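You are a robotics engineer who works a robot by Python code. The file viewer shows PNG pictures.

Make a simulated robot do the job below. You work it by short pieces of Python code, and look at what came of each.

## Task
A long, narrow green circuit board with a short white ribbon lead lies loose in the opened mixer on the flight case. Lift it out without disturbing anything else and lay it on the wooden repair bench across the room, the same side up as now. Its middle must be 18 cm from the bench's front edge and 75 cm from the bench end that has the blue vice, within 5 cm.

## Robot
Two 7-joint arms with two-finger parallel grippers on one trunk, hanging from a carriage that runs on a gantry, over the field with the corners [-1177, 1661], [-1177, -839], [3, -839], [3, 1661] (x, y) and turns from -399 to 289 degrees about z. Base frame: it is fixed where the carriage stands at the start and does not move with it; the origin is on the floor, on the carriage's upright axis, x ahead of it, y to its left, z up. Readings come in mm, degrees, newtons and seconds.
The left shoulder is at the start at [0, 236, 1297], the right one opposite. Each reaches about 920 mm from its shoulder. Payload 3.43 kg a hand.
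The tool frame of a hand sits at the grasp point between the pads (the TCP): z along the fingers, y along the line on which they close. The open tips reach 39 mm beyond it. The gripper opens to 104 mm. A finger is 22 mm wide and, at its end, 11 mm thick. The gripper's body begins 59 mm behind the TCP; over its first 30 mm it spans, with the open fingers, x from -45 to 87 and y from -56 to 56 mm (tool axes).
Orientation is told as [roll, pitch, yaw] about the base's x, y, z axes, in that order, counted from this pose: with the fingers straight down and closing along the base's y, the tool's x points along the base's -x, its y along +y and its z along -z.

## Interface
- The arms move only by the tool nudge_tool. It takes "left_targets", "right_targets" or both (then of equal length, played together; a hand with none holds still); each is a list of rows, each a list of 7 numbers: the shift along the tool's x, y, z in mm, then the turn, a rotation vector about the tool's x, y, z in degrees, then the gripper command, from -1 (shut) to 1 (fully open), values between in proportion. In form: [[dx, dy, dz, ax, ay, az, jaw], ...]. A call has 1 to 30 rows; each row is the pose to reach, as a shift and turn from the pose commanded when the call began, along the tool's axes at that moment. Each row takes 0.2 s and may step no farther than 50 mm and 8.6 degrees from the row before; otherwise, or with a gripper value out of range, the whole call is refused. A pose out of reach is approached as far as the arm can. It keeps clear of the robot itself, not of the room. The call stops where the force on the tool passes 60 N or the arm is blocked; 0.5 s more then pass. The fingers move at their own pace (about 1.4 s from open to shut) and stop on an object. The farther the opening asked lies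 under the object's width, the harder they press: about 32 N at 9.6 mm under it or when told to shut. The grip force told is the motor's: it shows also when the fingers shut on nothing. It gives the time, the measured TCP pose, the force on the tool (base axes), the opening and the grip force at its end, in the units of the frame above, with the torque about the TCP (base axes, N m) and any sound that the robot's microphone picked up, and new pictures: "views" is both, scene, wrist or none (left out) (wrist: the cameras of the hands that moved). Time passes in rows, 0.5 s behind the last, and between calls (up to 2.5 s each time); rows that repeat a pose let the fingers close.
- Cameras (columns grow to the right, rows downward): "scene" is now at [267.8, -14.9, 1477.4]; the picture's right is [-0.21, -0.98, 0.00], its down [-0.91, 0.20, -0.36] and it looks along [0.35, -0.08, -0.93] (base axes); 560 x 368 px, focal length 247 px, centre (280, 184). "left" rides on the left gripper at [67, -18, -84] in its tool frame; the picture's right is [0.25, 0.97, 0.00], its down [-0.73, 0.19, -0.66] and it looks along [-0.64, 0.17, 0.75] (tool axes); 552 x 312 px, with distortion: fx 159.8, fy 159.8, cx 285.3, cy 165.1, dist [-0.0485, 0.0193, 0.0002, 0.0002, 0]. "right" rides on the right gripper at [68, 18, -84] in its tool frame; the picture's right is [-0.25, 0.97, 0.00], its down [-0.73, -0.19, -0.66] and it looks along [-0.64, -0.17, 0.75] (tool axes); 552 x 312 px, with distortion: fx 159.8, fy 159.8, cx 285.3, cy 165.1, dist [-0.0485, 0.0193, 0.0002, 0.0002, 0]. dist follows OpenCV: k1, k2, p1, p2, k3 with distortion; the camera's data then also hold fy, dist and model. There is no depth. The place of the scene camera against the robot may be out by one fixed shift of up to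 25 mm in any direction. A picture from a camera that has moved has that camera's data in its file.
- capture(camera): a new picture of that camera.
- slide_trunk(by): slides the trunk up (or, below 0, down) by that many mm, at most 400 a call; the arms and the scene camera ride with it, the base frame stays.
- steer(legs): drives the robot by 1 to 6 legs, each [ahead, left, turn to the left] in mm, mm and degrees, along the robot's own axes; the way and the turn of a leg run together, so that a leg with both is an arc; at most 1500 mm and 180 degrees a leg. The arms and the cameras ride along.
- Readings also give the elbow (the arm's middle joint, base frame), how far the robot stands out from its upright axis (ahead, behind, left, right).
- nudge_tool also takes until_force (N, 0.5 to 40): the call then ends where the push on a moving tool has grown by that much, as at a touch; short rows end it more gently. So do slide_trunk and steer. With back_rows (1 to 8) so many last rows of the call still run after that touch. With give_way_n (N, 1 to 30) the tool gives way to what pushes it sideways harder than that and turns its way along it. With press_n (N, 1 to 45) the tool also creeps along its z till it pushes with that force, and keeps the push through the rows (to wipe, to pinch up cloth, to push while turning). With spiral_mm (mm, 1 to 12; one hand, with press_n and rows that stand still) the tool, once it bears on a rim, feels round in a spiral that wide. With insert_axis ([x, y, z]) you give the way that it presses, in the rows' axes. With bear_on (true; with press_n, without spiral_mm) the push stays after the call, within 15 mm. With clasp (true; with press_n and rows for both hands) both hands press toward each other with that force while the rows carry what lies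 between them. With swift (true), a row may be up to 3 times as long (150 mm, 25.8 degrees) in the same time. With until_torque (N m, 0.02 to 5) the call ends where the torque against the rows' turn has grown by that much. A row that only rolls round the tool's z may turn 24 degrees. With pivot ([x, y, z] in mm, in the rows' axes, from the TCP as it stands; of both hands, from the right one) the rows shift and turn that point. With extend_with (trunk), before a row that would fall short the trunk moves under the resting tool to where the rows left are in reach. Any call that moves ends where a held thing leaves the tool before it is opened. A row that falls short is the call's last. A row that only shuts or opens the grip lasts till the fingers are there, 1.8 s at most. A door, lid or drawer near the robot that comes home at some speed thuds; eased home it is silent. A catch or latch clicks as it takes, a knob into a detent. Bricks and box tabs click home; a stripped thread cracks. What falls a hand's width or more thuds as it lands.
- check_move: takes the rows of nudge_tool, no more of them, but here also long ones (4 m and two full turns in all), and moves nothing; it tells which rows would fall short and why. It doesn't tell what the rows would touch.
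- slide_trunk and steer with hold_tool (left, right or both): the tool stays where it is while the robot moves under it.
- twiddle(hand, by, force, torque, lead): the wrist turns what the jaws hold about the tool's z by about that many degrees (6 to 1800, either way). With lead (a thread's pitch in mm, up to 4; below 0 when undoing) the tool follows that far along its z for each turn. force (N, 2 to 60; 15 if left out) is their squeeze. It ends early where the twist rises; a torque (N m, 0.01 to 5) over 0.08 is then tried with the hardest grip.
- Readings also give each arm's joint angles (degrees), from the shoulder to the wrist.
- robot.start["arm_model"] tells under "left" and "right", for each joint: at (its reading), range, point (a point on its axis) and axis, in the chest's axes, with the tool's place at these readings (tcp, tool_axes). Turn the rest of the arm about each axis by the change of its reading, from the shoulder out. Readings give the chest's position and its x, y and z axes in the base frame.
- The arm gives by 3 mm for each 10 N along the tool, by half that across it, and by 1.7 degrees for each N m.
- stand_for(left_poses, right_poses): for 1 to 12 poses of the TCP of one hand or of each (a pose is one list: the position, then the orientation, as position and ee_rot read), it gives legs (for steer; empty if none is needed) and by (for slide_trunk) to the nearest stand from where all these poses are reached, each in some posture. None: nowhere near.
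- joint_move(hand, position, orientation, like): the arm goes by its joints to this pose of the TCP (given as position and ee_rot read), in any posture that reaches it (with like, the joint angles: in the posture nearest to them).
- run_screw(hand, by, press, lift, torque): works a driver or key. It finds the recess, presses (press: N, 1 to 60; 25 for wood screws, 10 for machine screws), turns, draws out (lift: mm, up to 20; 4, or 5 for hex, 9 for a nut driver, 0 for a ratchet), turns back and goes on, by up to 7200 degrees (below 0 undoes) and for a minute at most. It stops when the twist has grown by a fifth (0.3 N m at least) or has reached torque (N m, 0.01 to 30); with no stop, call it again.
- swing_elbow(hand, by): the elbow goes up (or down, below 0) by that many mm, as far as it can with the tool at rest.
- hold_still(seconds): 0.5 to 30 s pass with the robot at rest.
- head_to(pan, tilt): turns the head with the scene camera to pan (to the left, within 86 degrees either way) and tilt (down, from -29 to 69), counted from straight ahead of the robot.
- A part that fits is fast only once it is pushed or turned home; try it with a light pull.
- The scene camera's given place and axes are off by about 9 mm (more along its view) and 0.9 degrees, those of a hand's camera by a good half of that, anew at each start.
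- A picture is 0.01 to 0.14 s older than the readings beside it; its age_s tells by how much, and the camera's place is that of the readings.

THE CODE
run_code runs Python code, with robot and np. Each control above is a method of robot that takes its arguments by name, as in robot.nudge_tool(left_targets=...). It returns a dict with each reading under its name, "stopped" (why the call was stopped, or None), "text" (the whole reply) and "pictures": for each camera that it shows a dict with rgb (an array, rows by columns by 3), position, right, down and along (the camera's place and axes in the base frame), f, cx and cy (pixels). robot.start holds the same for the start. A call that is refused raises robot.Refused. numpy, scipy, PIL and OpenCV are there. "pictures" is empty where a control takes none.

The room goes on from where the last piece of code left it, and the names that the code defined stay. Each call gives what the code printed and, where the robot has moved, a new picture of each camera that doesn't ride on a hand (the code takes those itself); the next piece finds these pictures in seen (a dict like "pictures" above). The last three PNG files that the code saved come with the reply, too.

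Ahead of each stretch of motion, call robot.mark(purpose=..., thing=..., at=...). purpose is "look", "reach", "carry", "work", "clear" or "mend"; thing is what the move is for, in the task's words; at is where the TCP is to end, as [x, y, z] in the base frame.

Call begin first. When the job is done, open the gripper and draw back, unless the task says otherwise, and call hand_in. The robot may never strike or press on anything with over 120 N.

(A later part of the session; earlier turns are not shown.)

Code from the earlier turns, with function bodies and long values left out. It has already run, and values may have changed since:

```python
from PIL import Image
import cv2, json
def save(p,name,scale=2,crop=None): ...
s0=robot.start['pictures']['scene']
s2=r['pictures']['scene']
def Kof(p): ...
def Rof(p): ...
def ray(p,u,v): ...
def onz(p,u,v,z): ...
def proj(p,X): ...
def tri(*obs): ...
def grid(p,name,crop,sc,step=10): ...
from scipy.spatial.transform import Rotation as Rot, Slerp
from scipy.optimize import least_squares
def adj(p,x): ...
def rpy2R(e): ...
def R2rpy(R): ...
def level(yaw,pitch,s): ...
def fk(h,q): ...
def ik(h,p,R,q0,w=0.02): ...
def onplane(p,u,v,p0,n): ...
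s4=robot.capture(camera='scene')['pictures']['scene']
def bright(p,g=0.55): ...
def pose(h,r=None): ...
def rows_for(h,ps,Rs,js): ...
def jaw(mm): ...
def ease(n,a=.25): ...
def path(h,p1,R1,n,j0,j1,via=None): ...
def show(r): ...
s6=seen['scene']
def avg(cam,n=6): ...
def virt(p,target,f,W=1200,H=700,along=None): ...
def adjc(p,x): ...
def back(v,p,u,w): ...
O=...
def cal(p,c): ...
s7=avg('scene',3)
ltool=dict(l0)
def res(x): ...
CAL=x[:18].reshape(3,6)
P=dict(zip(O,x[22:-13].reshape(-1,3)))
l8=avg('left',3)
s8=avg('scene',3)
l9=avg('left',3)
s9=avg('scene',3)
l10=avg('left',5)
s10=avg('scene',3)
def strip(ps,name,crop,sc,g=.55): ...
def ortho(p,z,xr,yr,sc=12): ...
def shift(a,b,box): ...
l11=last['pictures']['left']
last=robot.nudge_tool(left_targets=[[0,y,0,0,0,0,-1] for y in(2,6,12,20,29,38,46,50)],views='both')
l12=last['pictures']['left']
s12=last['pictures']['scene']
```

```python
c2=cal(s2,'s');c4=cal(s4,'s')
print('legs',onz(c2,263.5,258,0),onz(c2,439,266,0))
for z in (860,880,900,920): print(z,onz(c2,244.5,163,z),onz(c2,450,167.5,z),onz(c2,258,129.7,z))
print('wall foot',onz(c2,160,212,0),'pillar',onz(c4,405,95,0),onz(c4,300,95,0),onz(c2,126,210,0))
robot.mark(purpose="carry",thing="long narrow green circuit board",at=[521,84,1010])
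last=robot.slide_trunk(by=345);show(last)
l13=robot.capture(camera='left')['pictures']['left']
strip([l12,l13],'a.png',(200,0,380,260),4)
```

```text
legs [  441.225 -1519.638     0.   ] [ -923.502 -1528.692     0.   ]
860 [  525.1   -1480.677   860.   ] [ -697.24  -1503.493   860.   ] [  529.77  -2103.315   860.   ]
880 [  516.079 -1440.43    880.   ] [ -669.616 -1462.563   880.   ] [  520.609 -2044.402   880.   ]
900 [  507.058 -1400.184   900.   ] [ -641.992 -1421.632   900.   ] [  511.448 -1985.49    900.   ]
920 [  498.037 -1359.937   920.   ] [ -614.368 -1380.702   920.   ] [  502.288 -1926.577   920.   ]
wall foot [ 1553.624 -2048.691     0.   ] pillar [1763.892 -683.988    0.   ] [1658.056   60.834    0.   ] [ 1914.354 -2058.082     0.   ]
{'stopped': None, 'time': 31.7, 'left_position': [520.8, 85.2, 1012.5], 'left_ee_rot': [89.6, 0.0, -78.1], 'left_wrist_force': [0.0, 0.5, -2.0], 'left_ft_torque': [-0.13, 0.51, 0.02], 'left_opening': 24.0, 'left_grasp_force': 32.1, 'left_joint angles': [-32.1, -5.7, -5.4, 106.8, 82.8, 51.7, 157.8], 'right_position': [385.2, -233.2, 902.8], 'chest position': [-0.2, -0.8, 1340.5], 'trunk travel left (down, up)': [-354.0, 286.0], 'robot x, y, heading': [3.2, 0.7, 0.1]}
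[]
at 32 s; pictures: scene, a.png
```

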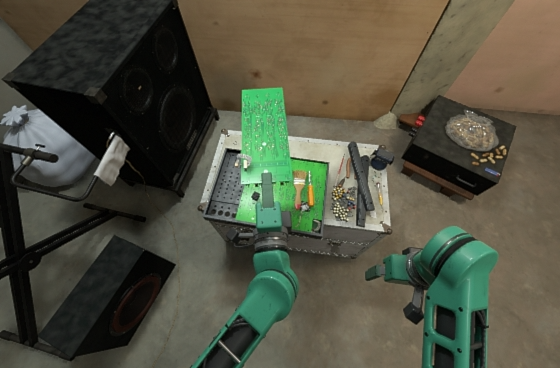

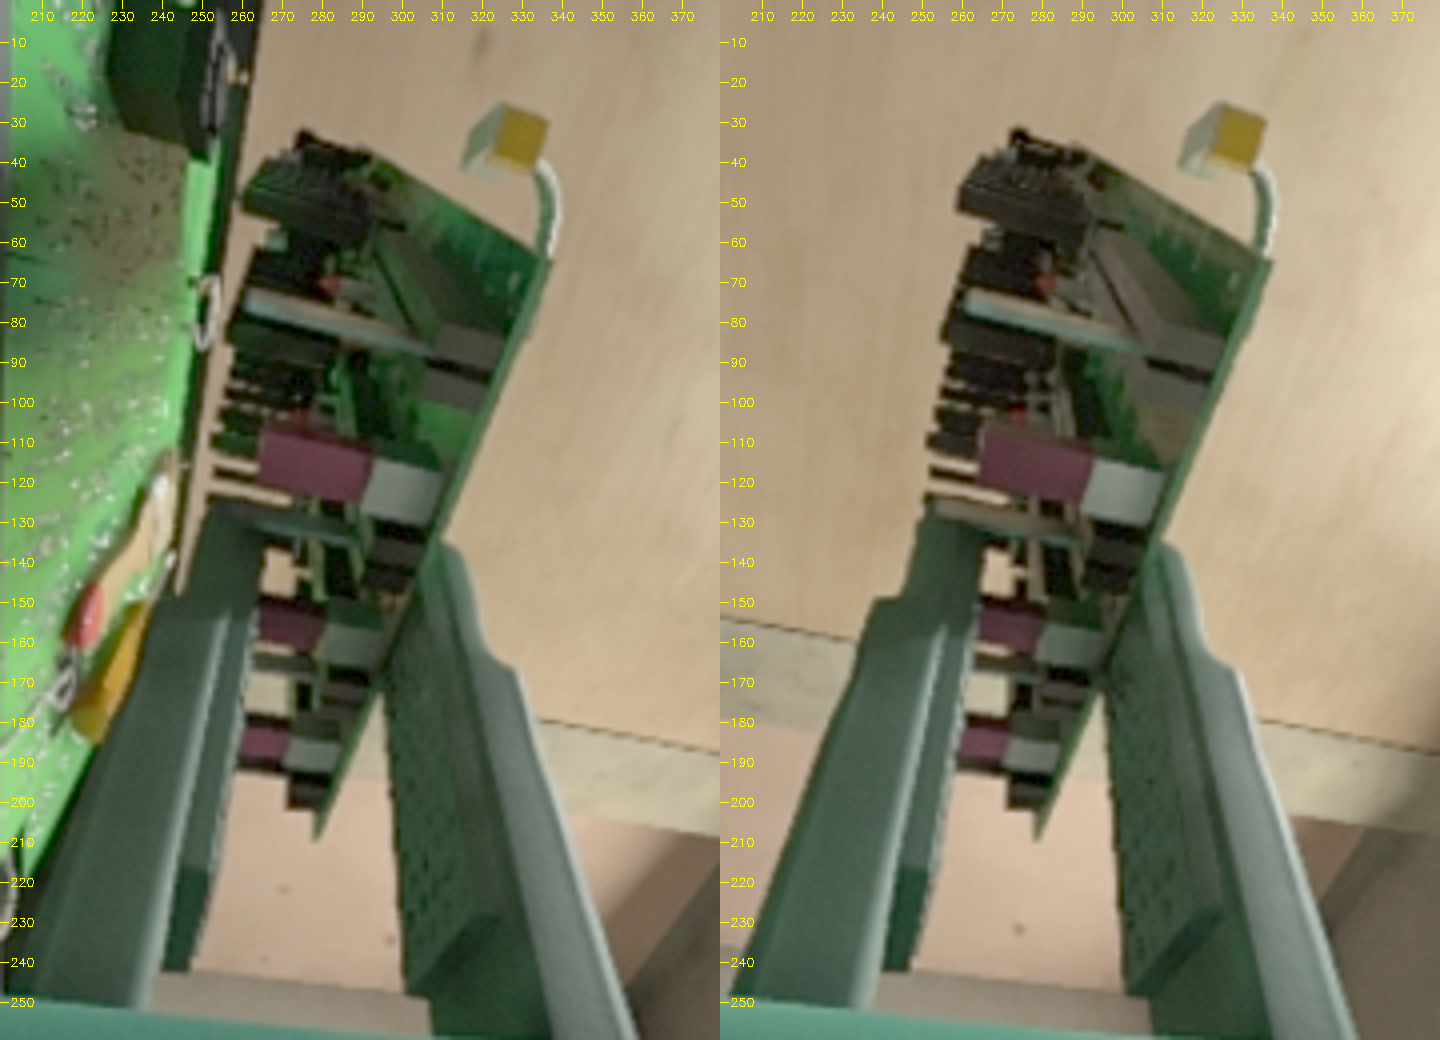

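```python
robot.mark(purpose="carry",thing="long narrow green circuit board",at=[-230,-1440,1010])
last=robot.steer(legs=[[-10,-300,-102]]);show(last)
l14=robot.capture(camera='left')['pictures']['left']
last=robot.head_to(pan=12,tilt=35);s14=avg('scene',3)
strip([l13,l14],'a.png',(200,0,380,260),3)
grid(s14,'b.png',(0,0,560,368),3,20)
```

```text
{'stopped': None, 'time': 36.7, 'left_position': [-237.7, -685.1, 1013.7], 'left_ee_rot': [89.9, 0.1, 179.5], 'left_wrist_force': [-0.5, 0.7, -3.1], 'left_ft_torque': [0.51, 0.01, 0.03], 'left_opening': 24.0, 'left_grasp_force': 31.8, 'left_joint angles': [-32.1, -5.8, -5.4, 106.8, 82.7, 51.5, 157.9], 'right_position': [-518.5, -484.3, 902.6], 'chest position': [-209.0, -156.8, 1340.2], 'trunk travel left (down, up)': [-353.0, 287.0], 'robot x, y, heading': [-204.9, -157.3, -102.3]}
['cut short: leg 1']
at 38 s; pictures: scene, a.png, b.png
```

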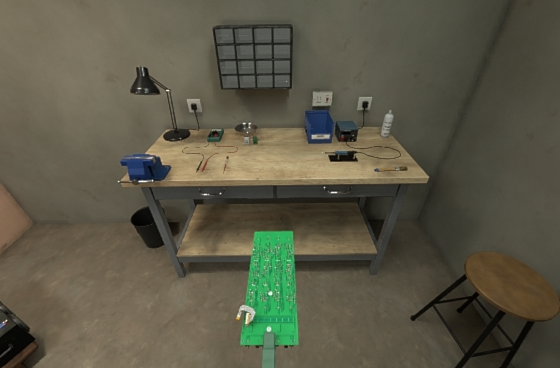

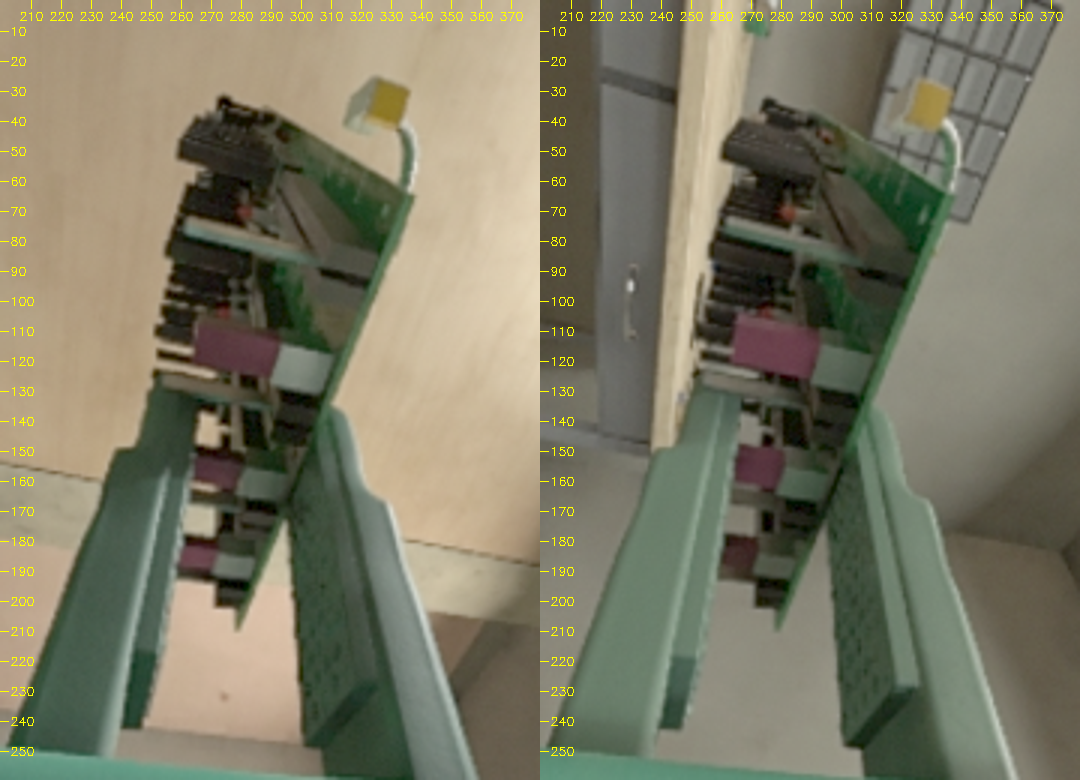

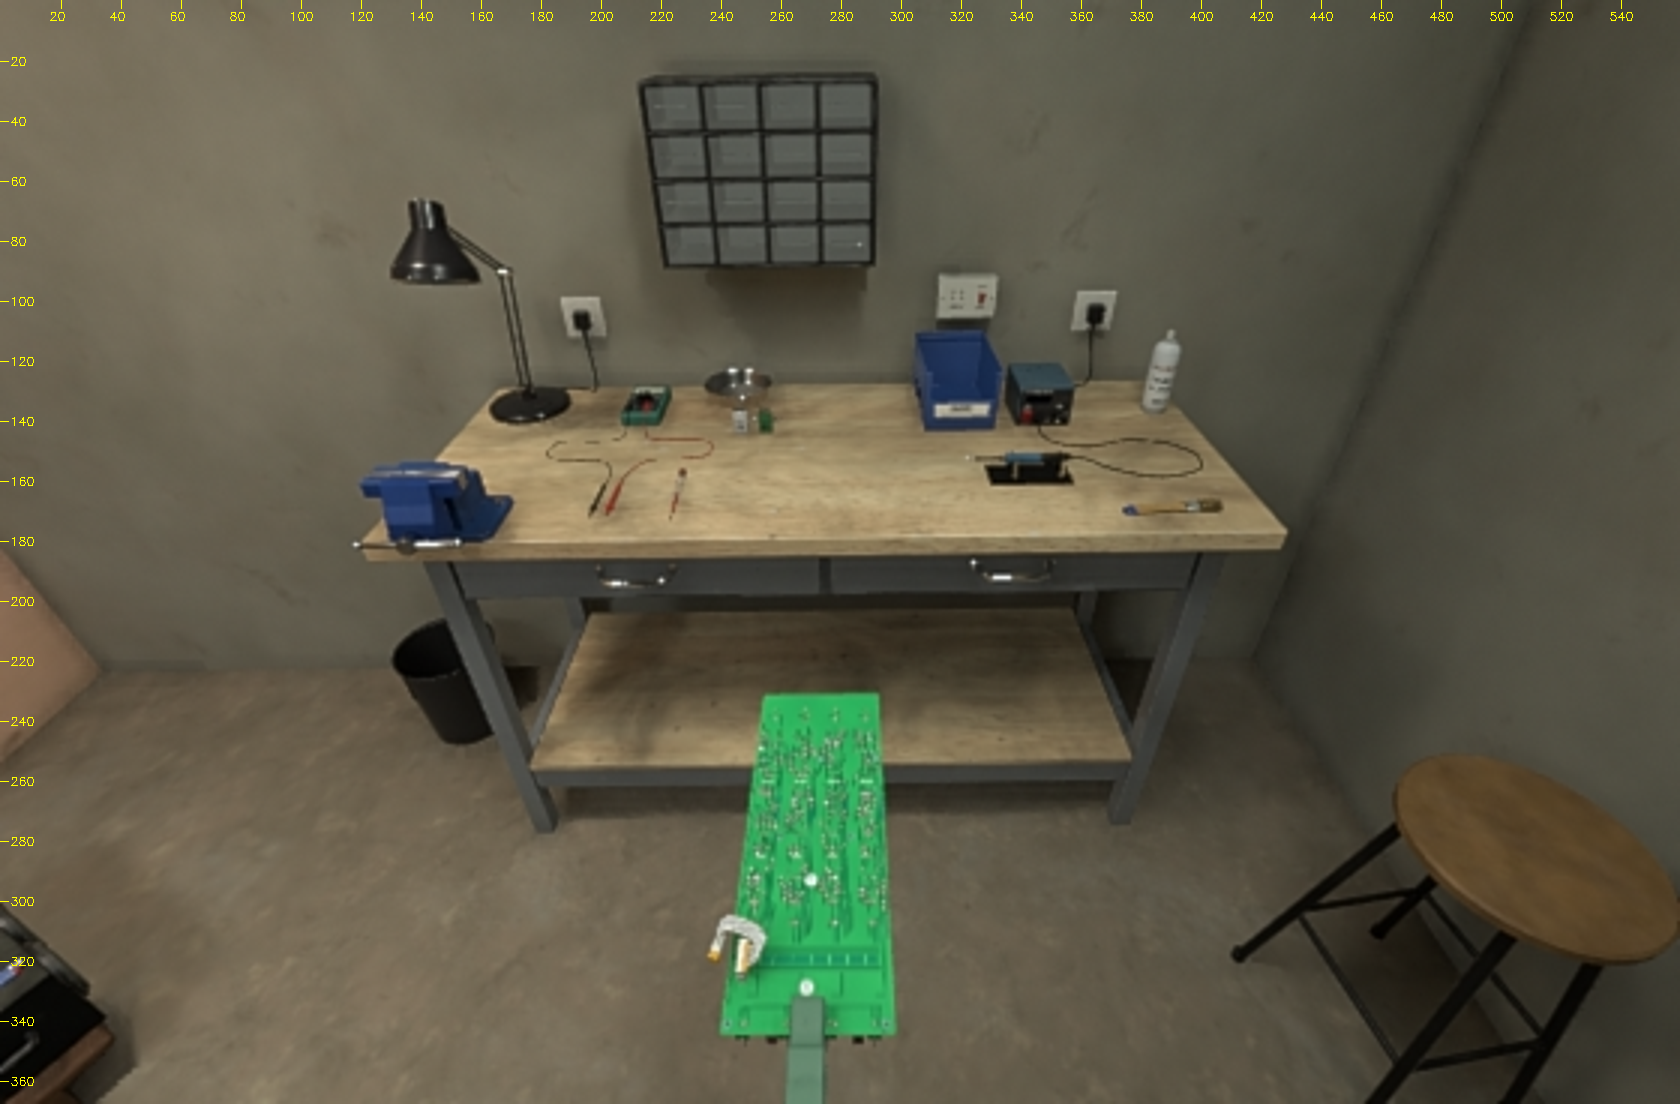

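```python
c14=cal(s14,'s')
for nm,a,b in(('FLbot',(244.7,167.3),(122.3,186.2)),('FLtop',(244.5,163),(120.5,180.3)),('BL',(258,129.7),(166,129)),('leg',(263.5,258),(181.3,277)),('legR',(439,266),(373,274)),('probe',(303.2,159),(196.5,171.7)),('pen',(326,159.7),(223,172.5)),('matNL',(413,155),(329.7,161)),('matNR',(437,155.3),(357.5,160.7)),('binNL',(386.7,142),(307.7,142.7))):
    print(nm,tri((c2,*a),(c14,*b)),tri((s2,*a),(s14,*b)))
for z in(850,860,870): print(z,onz(c14,120.5,180.3,z),onz(c14,428.5,176.5,z),onz(c14,166,129,z))
t,R=pose('left');print(proj(c14,[t+R@[57,12,5],t+R@[-57,12,5],t+R@[57,3,314],t+R@[-57,3,314]]))
grid(s14,'b.png',(110,115,440,205),5,10)
```

```text
FLbot (array([  522.395, -1467.511,   834.88 ]), [2.4, 2.4]) (array([  519.046, -1460.978,   875.45 ]), [4.7, 4.7])
FLtop (array([  523.841, -1475.395,   862.308]), [0.3, 0.3]) (array([  520.515, -1468.442,   902.986]), [2.6, 2.6])
BL (array([  527.268, -2091.67 ,   860.977]), [2.9, 2.9]) (array([  529.263, -2086.279,   912.072]), [5.1, 5.1])
leg (array([  439.336, -1511.024,     7.833]), [1.3, 1.3]) (array([  438.964, -1520.426,    47.993]), [3.7, 3.7])
legR (array([ -909.632, -1513.771,    17.78 ]), [1.3, 1.3]) (array([ -909.26 , -1530.996,    57.427]), [0.8, 0.8])
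probe (array([  168.167, -1530.032,   874.779]), [0.3, 0.3]) (array([  165.12 , -1526.135,   915.15 ]), [2.5, 2.5])
pen (array([   31.291, -1510.352,   883.105]), [0.9, 0.9]) (array([   27.941, -1507.394,   922.726]), [3.1, 3.1])
matNL (array([ -511.27 , -1597.793,   893.073]), [0.8, 0.8]) (array([ -514.47 , -1599.133,   932.608]), [1.4, 1.4])
matNR (array([ -657.182, -1600.561,   893.538]), [0.0, 0.0]) (array([ -660.26 , -1602.551,   932.944]), [2.2, 2.2])
binNL (array([ -418.365, -1817.651,   889.354]), [0.2, 0.2]) (array([ -420.057, -1819.865,   932.464]), [2.3, 2.3])
850 [  536.928 -1492.404   850.   ] [-1004.448 -1515.526   850.   ] [  535.491 -2109.847   850.   ]
860 [  525.981 -1478.194   860.   ] [ -993.61  -1500.989   860.   ] [  524.564 -2086.91    860.   ]
870 [  515.034 -1463.985   870.   ] [ -982.771 -1486.452   870.   ] [  513.638 -2063.973   870.   ]
[[249.116 345.103]
 [308.045 345.085]
 [259.639 230.213]
 [298.075 230.279]]
at 38 s; pictures: b.png
```

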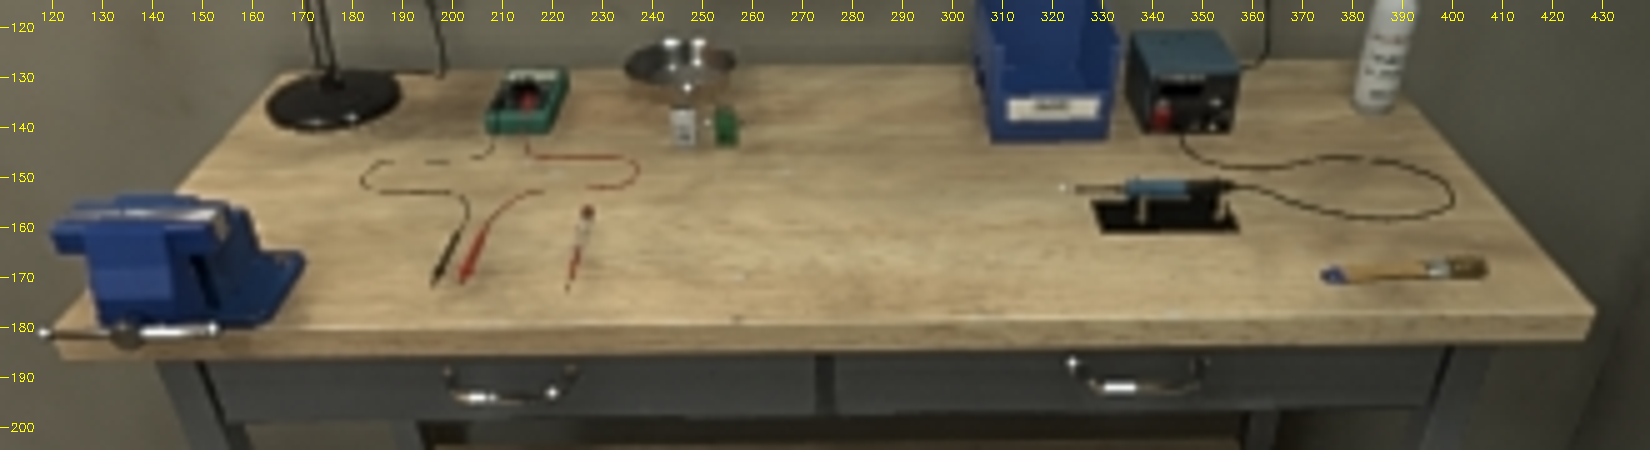

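```python
last14=last
def leg(dx,dy):
    h=np.radians(last['robot x, y, heading'][2]);return [float(dx*np.cos(h)+dy*np.sin(h)),float(-dx*np.sin(h)+dy*np.cos(h)),0]
robot.mark(purpose="carry",thing="long narrow green circuit board",at=[-248,-1360,1013])
last=robot.steer(legs=[leg(-10,-676)]);show(last)
l15=avg('left',3);r15=avg('right',3)
last=robot.head_to(pan=12,tilt=57);s15=avg('scene',4);last15=last
grid(bright(l15,.75),'a.png',(0,0,552,312),2,20)
grid(s15,'b.png',(0,0,560,368),3,20)
```

```text
{'stopped': None, 'time': 42.0, 'left_position': [-254.2, -1365.7, 1011.0], 'left_ee_rot': [89.8, 0.1, 179.2], 'left_wrist_force': [0.6, -0.1, -2.7], 'left_ft_torque': [0.52, 0.01, -0.01], 'left_opening': 24.0, 'left_grasp_force': 32.1, 'left_joint angles': [-32.1, -5.7, -5.4, 106.6, 82.5, 51.4, 158.2], 'right_position': [-535.0, -1163.7, 902.7], 'chest position': [-222.9, -838.7, 1340.0], 'trunk travel left (down, up)': [-353.0, 287.0], 'robot x, y, heading': [-221.8, -840.0, -102.3]}
[]
at 43 s; pictures: scene, a.png, b.png
```

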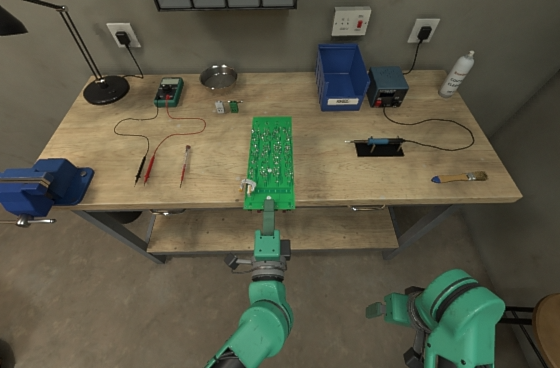

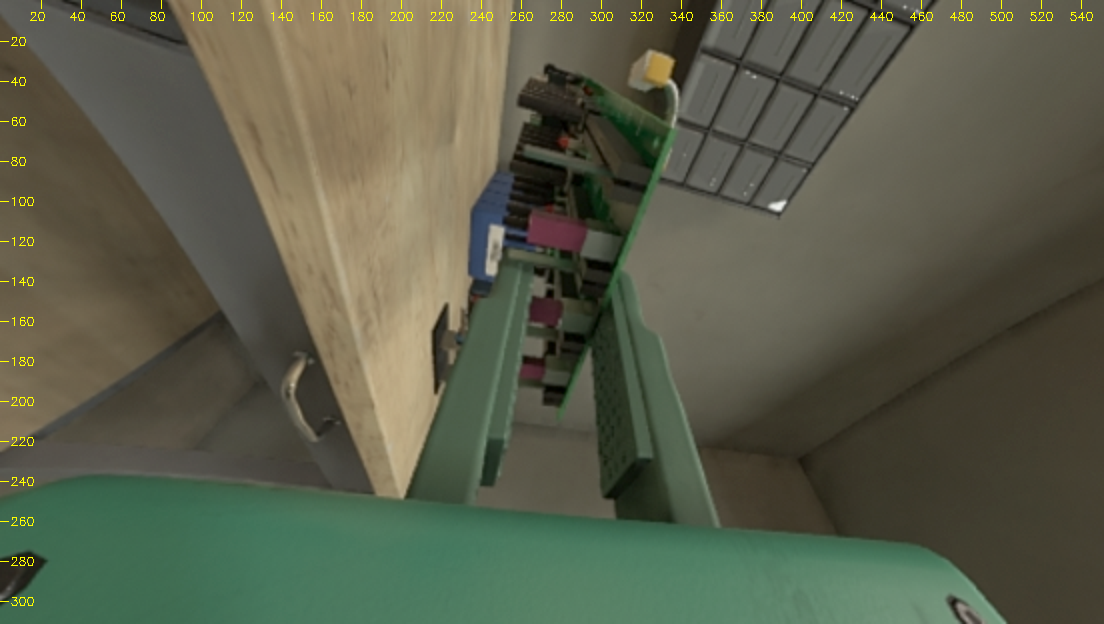

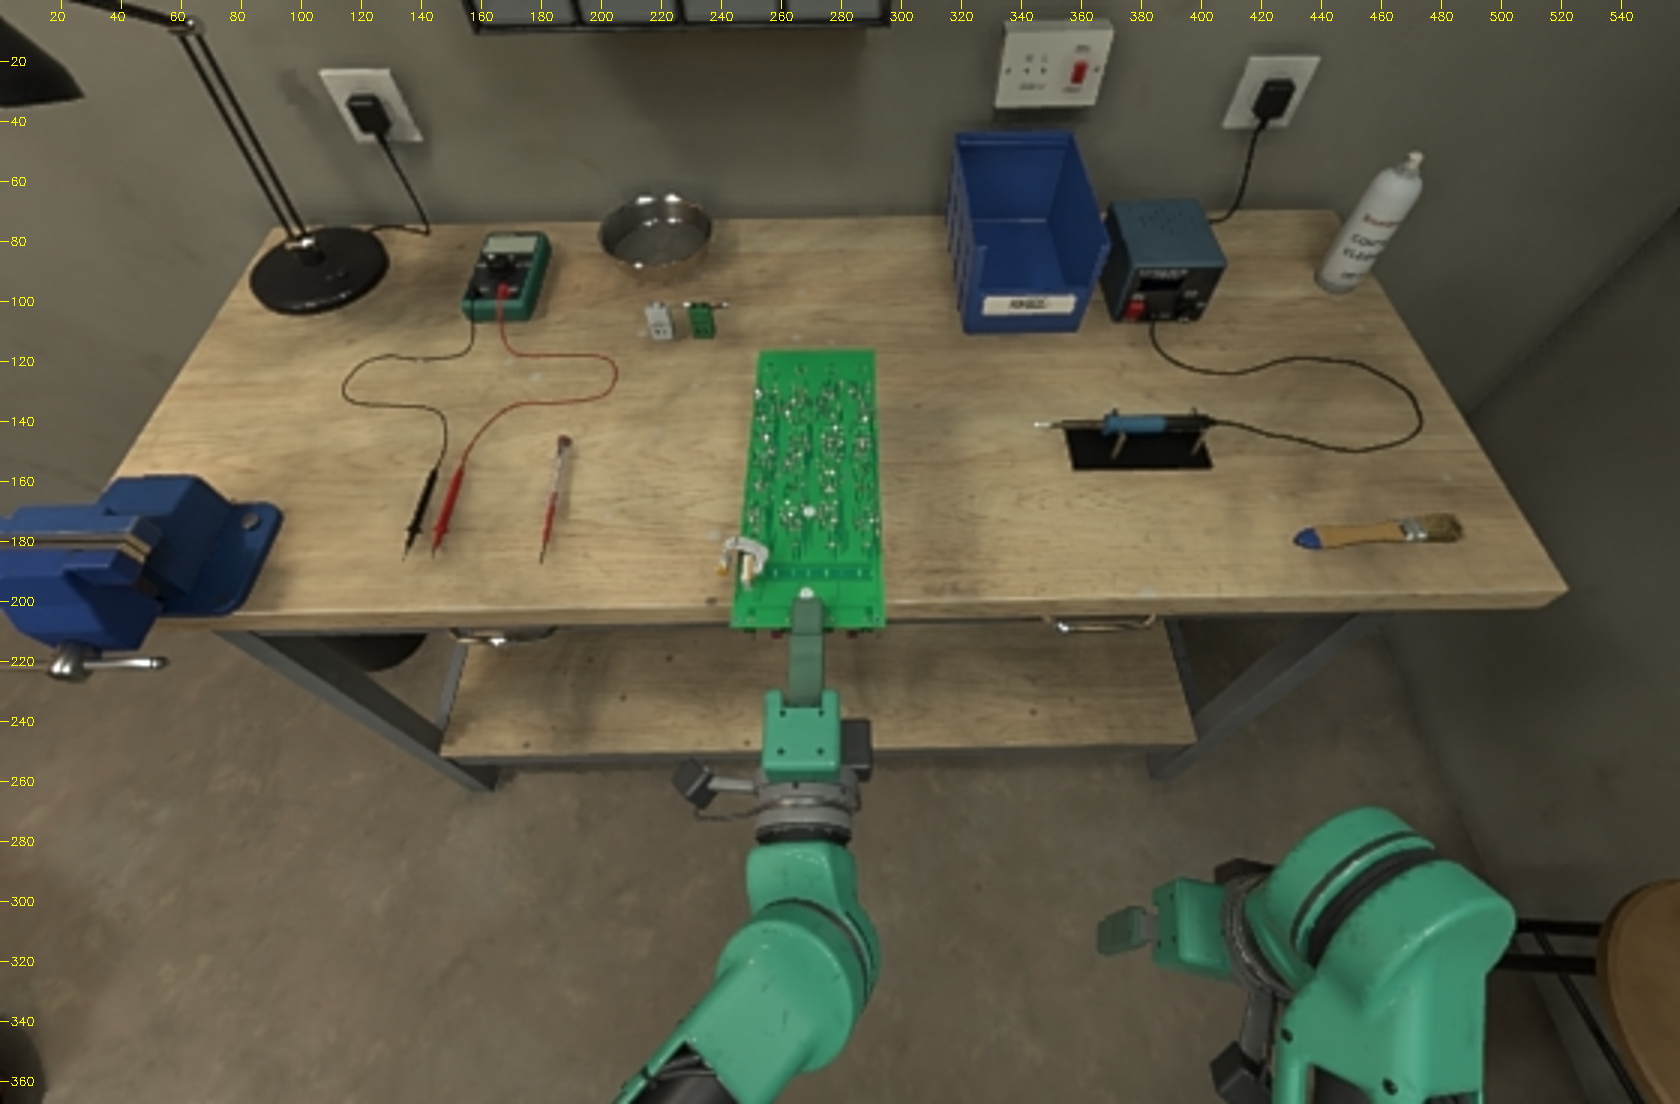

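```python
pics2=dict(s2=s2,s14=s14,s15=s15,l15=cal(l15,'l'),s6=s6,s4=s4,s0=s0)
top=dict(probe=[('s2',303.2,159),('s14',196.5,171.7),('s15',135,183.5)],pen=[('s2',326,159.7),('s14',223,172.8),('s15',180,187)],
matNL=[('s2',413,155),('s14',329.7,161),('s15',357,156),('l15',215.5,166)],matNR=[('s2',437,155.3),('s14',357.5,160.7),('s15',404,155.5),('l15',216.5,196.5)],
binNL=[('s2',386.7,142),('s14',307.7,142.7),('s15',321,110.3),('l15',234.5,106)],binNR=[('s2',407.5,142),('s14',331,142.3),('s15',359,110),('l15',234,136.5)],knot=[('s14',257.3,178.2),('s15',236.7,200)])
corn=dict(FL=[('s2',244.5,163),('s14',120.5,180.3)],FR=[('s14',428.7,176.3),('s15',522.3,195.7)],BL=[('s2',258,129.7),('s14',166,129),('s15',91.5,75.3)],BR=[('s15',444.5,69.5)])
edge=[('s15',100,204),('s15',200,202),('s15',330,199.5),('s15',450,197),('l15',134.5,4),('l15',157,88),('l15',175,152),('l15',199,237)]
free=dict(legL=[('s2',263.5,258),('s14',181.3,277),('s15',160.5,263.5)],sw=[('s2',402,107),('s14',326.7,99.3),('s15',359.3,23.7)],cab=[('s2',377.5,95.7),('s14',291.3,88),('s15',296.3,8.7),('l15',328,91)])
free['cab'].pop()
ctl=[]
for c,rr,uv in(('s14',last14,[(239.7,344.5),(298,344),(254,231),(292.3,230.7)]),('s15',last15,[(243,208.7),(294.7,208.5),(252.7,116.7),(291,116.3)])):
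    t,R=pose('left',rr);ctl+=[(c,t+R@q,w) for q,w in zip([[57,12,5],[-57,12,5],[58,3,314],[-56,3,314]],uv)]
for k in('NL','NR','FL','FR','w1','w2'):
    ctl+=[(c,P[k],(u,v)) for c,u,v in O[k] if c[0]=='s']
names=list(pics2)
def cams2(x):
    cs={}
    for i,k in enumerate(names):
        p=pics2[k];d=x[9+6*i:15+6*i]
        if k[0]=='s': p=adjc(p,x[:6]);p['position']=p['position']+x[6:9]
        cs[k]=adj(p,d)
    return cs
n0=9+6*len(names)
def res2(x):
    cs=cams2(x);bx,by,bz,th,W,D=x[n0:n0+6];th=np.radians(th);e1=-np.array([np.cos(th),np.sin(th),0]);e2=np.array([np.sin(th),-np.cos(th),0]);o=np.array([bx,by,bz]);r=[]
    pts=dict(FL=o,FR=o+W*e1,BL=o+D*e2,BR=o+W*e1+D*e2);i=n0+6
    for k in top: pts[k]=np.r_[x[i:i+2],bz];i+=2
    for k in free: pts[k]=x[i:i+3];i+=3
    for k,ob in{**top,**corn,**free}.items():
        for c,u,v in ob: r+=list((proj(cs[c],pts[k])[0]-[u,v])/.6)
    for c,X,uv in ctl: r+=list((proj(cs[c],X)[0]-uv)/.8)
    for c,u,v in edge: r.append((onz(cs[c],u,v,bz)-o)@e2/3)
    r+=list(x[:9]/np.array([7,7,14,.7,.7,.7,12,12,12]))+list(x[9:n0]/np.tile([2,2,1.5,.12,.12,.2],len(names)))+[pts['legL'][2]/8]
    return np.array(r)
x0=np.r_[np.zeros(n0),510,-1470,880,0,1500,600,np.ravel([onz(s14,*[o for o in v if o[0]=='s14'][0][1:],900)[:2] for v in top.values()]),np.ravel([tri(*[(pics2[c],u,w) for c,u,w in v])[0] for v in free.values()])]
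S3=least_squares(res2,x0,loss='soft_l1',x_scale='jac');x=S3.x
print(x[:9],x[9:n0].reshape(-1,6),x[n0:n0+6],S3.cost,len(S3.fun),np.abs(S3.fun).max(),sep='\n')
print(np.sqrt(np.diag(np.linalg.inv(S3.jac.T@S3.jac)))[n0:n0+6])
bx,by,bz,th,W,D=x[n0:n0+6];th=np.radians(th);e1=-np.array([np.cos(th),np.sin(th),0]);e2=np.array([np.sin(th),-np.cos(th),0]);bo=np.array([bx,by,bz])
print('edge pt',bo+750*e1,'target',bo+750*e1+180*e2)
lt=adjc(ltool,CAL[1])
print('finger back profile',[onplane(lt,u,v,[11,0,0],np.array([1,0,0])).round(1) for u,v in((252,124),(244,148),(237,150),(225,185),(202,248))])
```

```text
[ 2.404  1.281 22.176 -0.749 -0.192  0.37  -9.249  8.144 -4.166]
[[-0.    -0.384 -0.109  0.022 -0.034  0.007]
 [ 0.476  0.133  0.402 -0.023 -0.013 -0.065]
 [-0.584  0.478  0.394 -0.038  0.005  0.085]
 [ 1.541 -0.575  0.244 -0.018 -0.054  0.011]
 [-0.059  0.158 -0.316 -0.001  0.024  0.014]
 [ 0.07   0.03  -0.208 -0.002  0.013  0.007]
 [-0.117 -0.223 -0.209 -0.019  0.023  0.007]]
[  507.113 -1462.145   880.56      0.491  1493.113   614.39 ]
21.154272208411633
192
2.6439718722753964
[4.437 4.214 2.203 0.237 5.578 3.84 ]
edge pt [ -242.859 -1468.568   880.56 ] target [ -241.318 -1648.562   880.56 ]
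finger back profile [array([ 11. , -22.7,  20.6]), array([ 11. , -22.6,  -6.5]), array([ 11. , -25.6,  -9.3]), array([ 11. , -25.1, -32.7]), array([ 11. , -25.1, -56.6])]
at 43 s; pictures: none, as the robot has not moved
```

```python
t,R=pose('left');Rp=Rot.from_euler('z',1.1,degrees=True).as_matrix()@R
tp=bo+750*e1+8*e2;tp[2]=t[2]
rows=path('left',tp,Rp,10,-1,-1)
c=robot.check_move(left_targets=rows)['text'];print(c);assert 'every row' in c
robot.mark(purpose="carry",thing="long narrow green circuit board",at=[float(tp[0]),float(tp[1]),907])
last=robot.nudge_tool(left_targets=rows);show(last);assert last['stopped'] is None
last=robot.slide_trunk(by=-75);show(last);last16=last
l16=avg('left',3);s16=avg('scene',3)
grid(bright(l16,.7),'a.png',(140,0,400,260),4,10)
grid(s16,'b.png',(0,0,560,368),2,20)
```

```text
every row is in reach
{'stopped': None, 'time': 46.4, 'left_position': [-243.8, -1475.2, 1009.7], 'left_ee_rot': [89.7, 0.1, -179.5], 'left_wrist_force': [-0.2, 0.5, -2.3], 'left_ft_torque': [0.51, 0.05, -0.03], 'left_opening': 24.0, 'left_grasp_force': 32.0, 'left_joint angles': [-21.7, 8.7, -5.2, 90.7, 86.1, 40.5, 161.7], 'right_position': [-533.6, -1162.5, 902.5], 'chest position': [-222.2, -838.0, 1340.1], 'trunk travel left (down, up)': [-353.0, 287.0], 'robot x, y, heading': [-221.8, -840.3, -102.3]}
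["left joints allow a turn about the tool's z of: [340.0, -10.0]"]
{'stopped': None, 'time': 47.8, 'left_position': [-243.5, -1476.1, 936.0], 'left_ee_rot': [89.7, 0.1, -179.6], 'left_wrist_force': [0.0, -0.1, -3.1], 'left_ft_torque': [0.5, -0.03, -0.01], 'left_opening': 24.4, 'left_grasp_force': 32.6, 'left_joint angles': [-21.6, 8.6, -5.0, 90.6, 86.1, 40.5, 161.7], 'right_position': [-534.0, -1164.6, 829.4], 'chest position': [-223.7, -839.3, 1265.1], 'trunk travel left (down, up)': [-278.0, 362.0], 'robot x, y, heading': [-221.8, -840.3, -102.3]}
[]
at 48 s; pictures: scene, a.png, b.png
```

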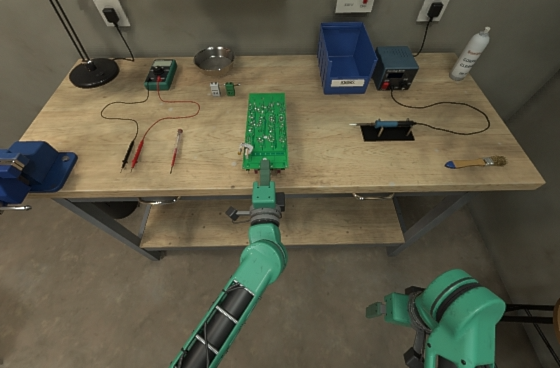

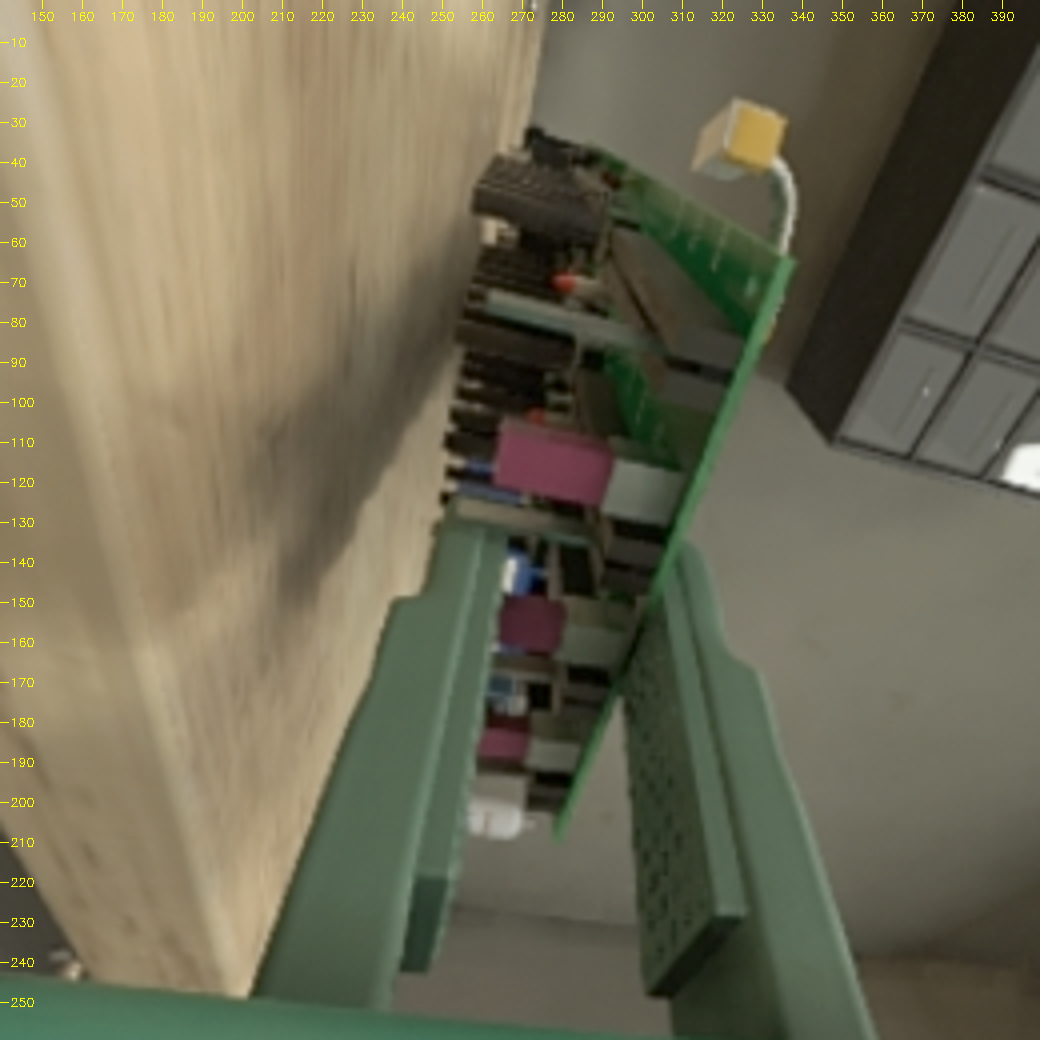

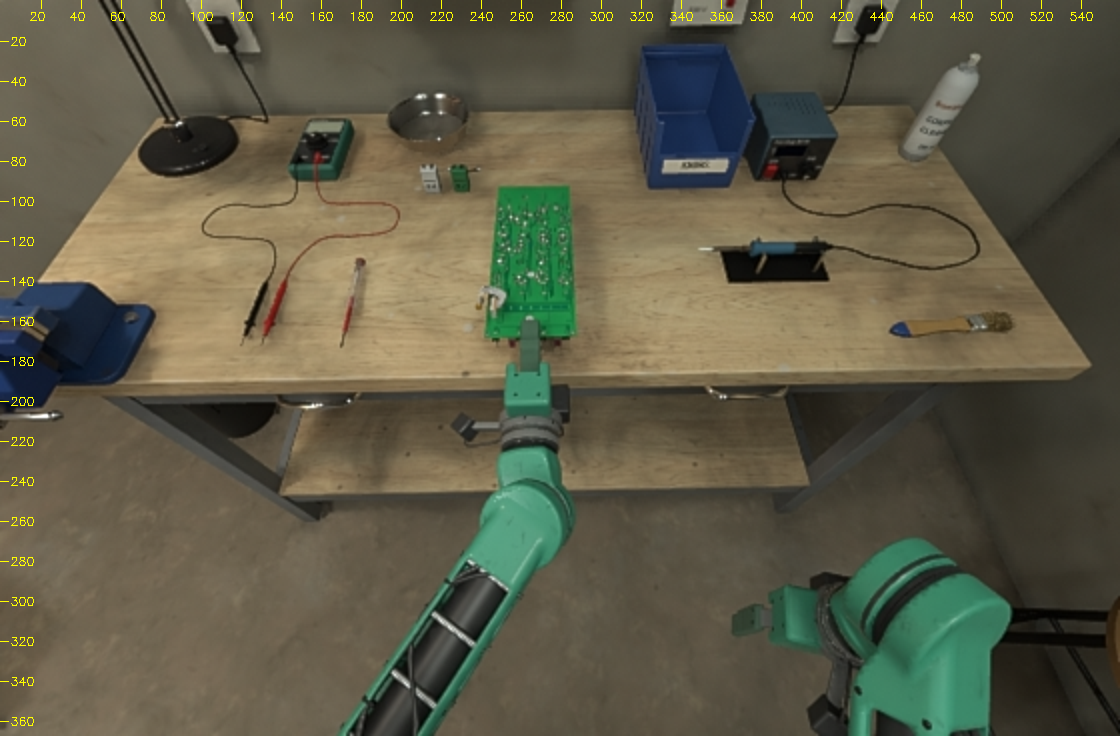

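```python
cl15=cal(l15,'l');cl16=cal(l16,'l')
for z in(875,880,885): print(z,[round(float((onz(cl15,u,v,z)-bo)@e2),1) for u,v in((134.5,4),(157,88),(175,152))],[round(float((onz(cl16,u,v,z)-bo)@e2),1) for u,v in((149.5,10),(162,102),(177,165))])
robot.mark(purpose="carry",thing="long narrow green circuit board",at=[-243,-1476,907])
last=robot.slide_trunk(by=-28,until_force=6);show(last);last17=last
l17=avg('left',3)
strip([l11,l17],'a.png',(190,0,370,260),4,.65)
```

```text
875 [5.9, 4.5, 7.9] [9.4, 4.1, 4.2]
880 [-1.5, -2.9, 0.4] [1.3, -3.4, -3.3]
885 [-9.0, -10.2, -7.1] [-6.8, -11.0, -10.9]
{'stopped': None, 'time': 50.1, 'left_position': [-244.1, -1476.5, 909.8], 'left_ee_rot': [90.8, 0.1, -179.5], 'left_wrist_force': [-0.2, 0.0, 0.3], 'left_ft_torque': [-0.17, -0.03, 0.02], 'left_opening': 23.4, 'left_grasp_force': 31.6, 'left_joint angles': [-21.6, 9.0, -5.8, 90.5, 83.5, 40.3, 164.1], 'right_position': [-535.1, -1163.7, 799.2], 'chest position': [-223.2, -838.2, 1238.3], 'trunk travel left (down, up)': [-250.0, 390.0], 'robot x, y, heading': [-221.8, -840.3, -102.3]}
[]
at 50 s; pictures: scene, a.png
```

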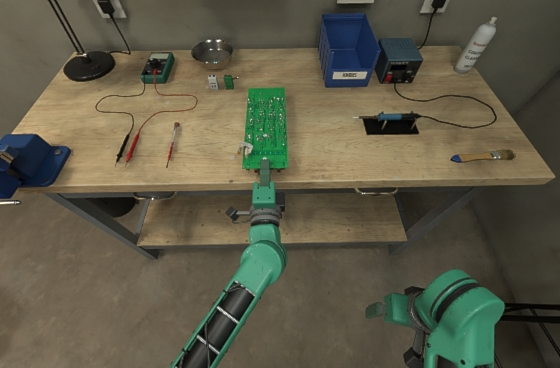

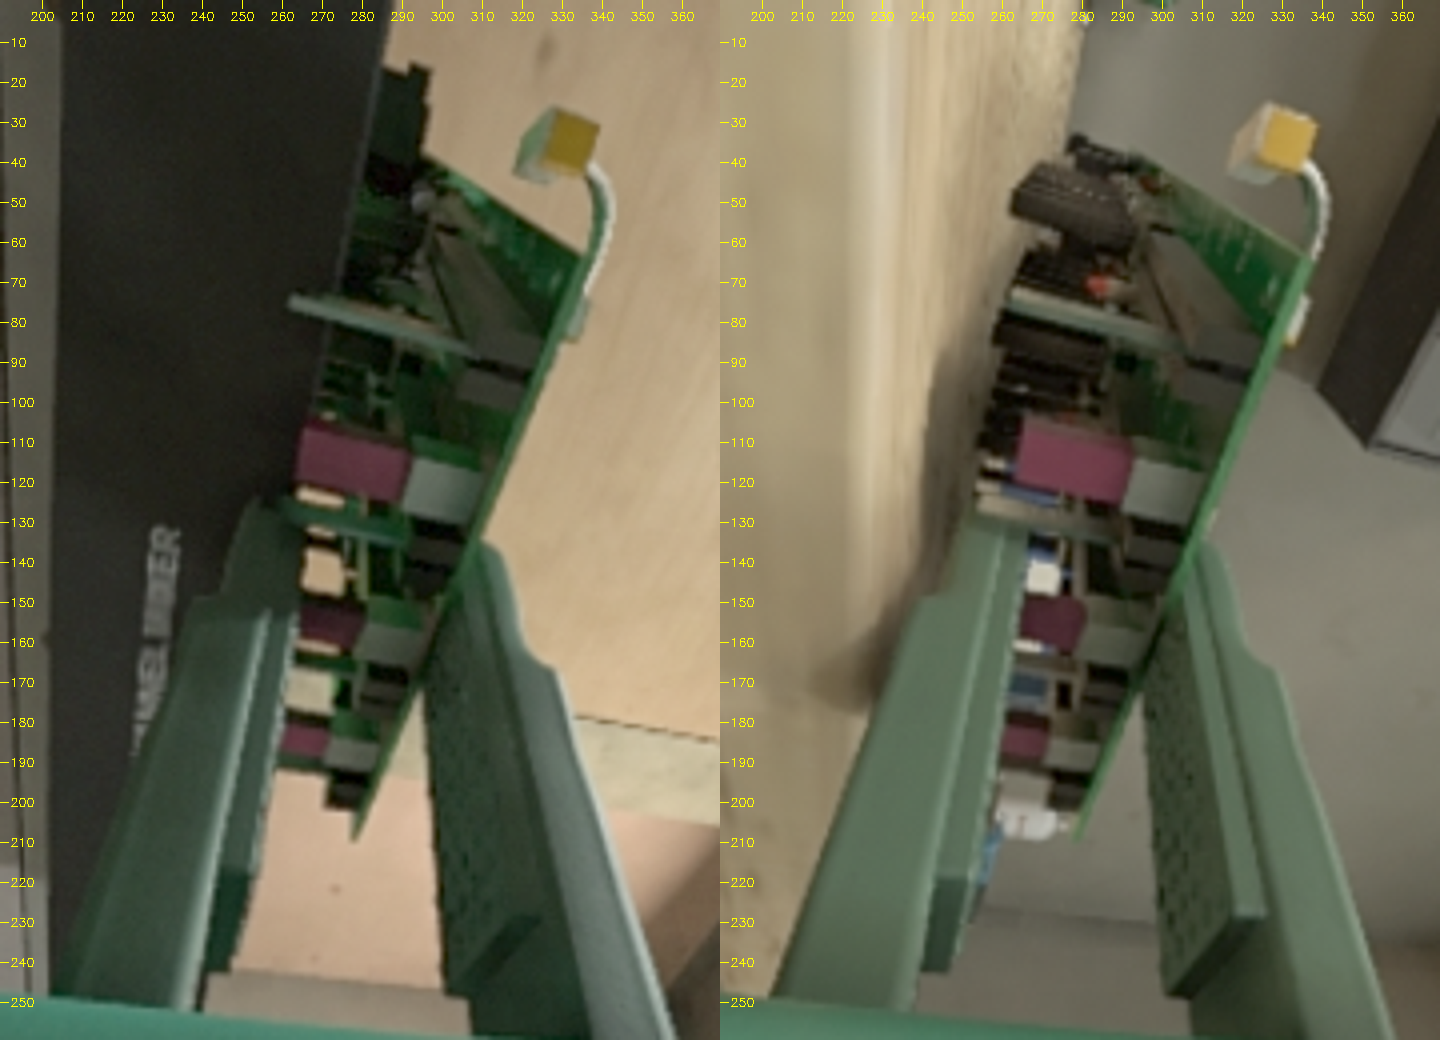

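```python
for zt in(-6,-10,-14): print(zt,[onplane(lt,u,v,[0,0,zt],np.array([0,0,1])).round(1) for u,v in((229,10),(227,60),(226,120),(222,185))])
t,R=pose('left');print('shaft bottoms',[onplane(lt,u,v,[44,0,0],np.array([1,0,0])).round(1) for u,v in((262,51),(269,39))])
grid(bright(l17,.8),'a.png',(190,60,310,240),6)
```

```text
-6 [array([ 62.6, -32.4,  -6. ]), array([ 48.7, -32.6,  -6. ]), array([ 24.4, -32.2,  -6. ]), array([-22. , -33.8,  -6. ])]
-10 [array([ 62.5, -31.4, -10. ]), array([ 49.5, -31.6, -10. ]), array([ 26.6, -31.2, -10. ]), array([-17.1, -32.6, -10. ])]
-14 [array([ 62.5, -30.3, -14. ]), array([ 50.3, -30.5, -14. ]), array([ 28.8, -30.2, -14. ]), array([-12.2, -31.5, -14. ])]
shaft bottoms [array([ 44. , -29.2,  88.6]), array([ 44. , -36.7, 265.3])]
at 50 s; pictures: a.png
```

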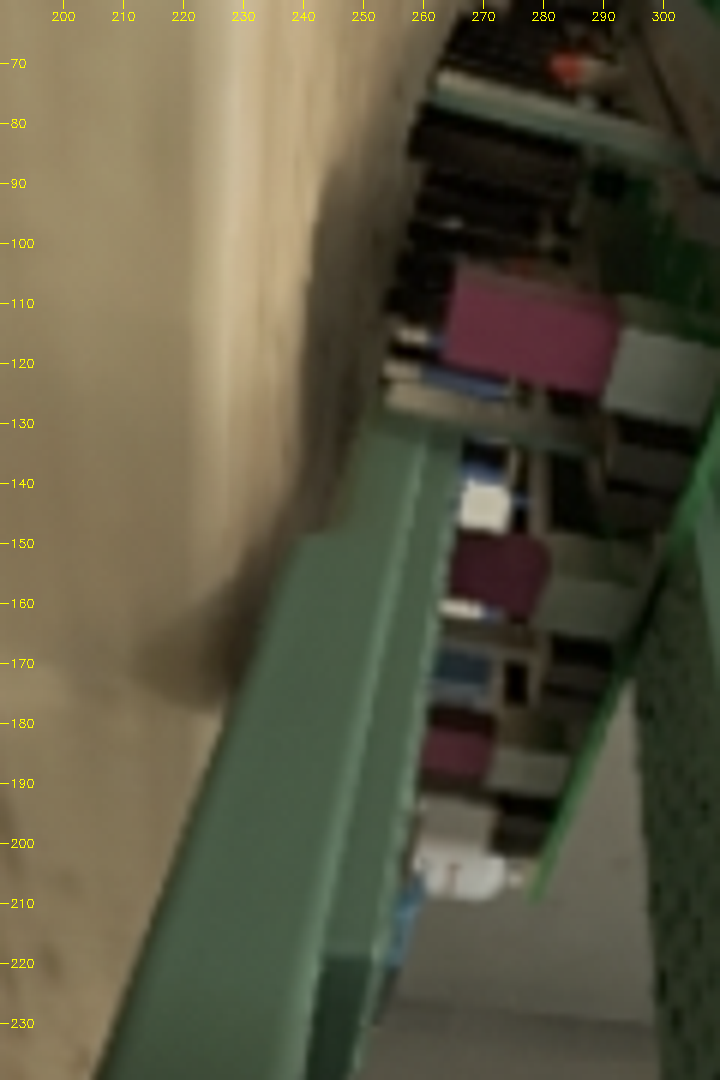

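```python
robot.mark(purpose="clear",thing="long narrow green circuit board",at=[-245,-1356,925])
last=robot.nudge_tool(left_targets=[[0,0,0,0,0,0,jaw(22)],[0,0.5,0,0,0,0,jaw(27)],[0,1.2,0,0,0,0,jaw(31.5)]],views='wrist');show(last)
l18=avg('left',3)
strip([l17,l18],'a.png',(190,0,370,260),4,.65)
```

```text
{'stopped': None, 'time': 52.0, 'left_position': [-243.6, -1476.8, 910.1], 'left_ee_rot': [90.1, 0.0, -179.4], 'left_wrist_force': [0.3, 1.5, 3.9], 'left_ft_torque': [0.08, 0.0, -0.02], 'left_opening': 31.2, 'left_grasp_force': 0.0, 'left_joint angles': [-21.6, 8.8, -5.4, 90.9, 85.8, 40.4, 162.0], 'right_position': [-535.1, -1163.8, 799.2], 'chest position': [-223.2, -838.2, 1238.4], 'trunk travel left (down, up)': [-250.0, 390.0], 'robot x, y, heading': [-221.8, -840.3, -102.3]}
["left joints allow a turn about the tool's z of: [340.0, -10.0]"]
at 52 s; pictures: scene, a.png
```

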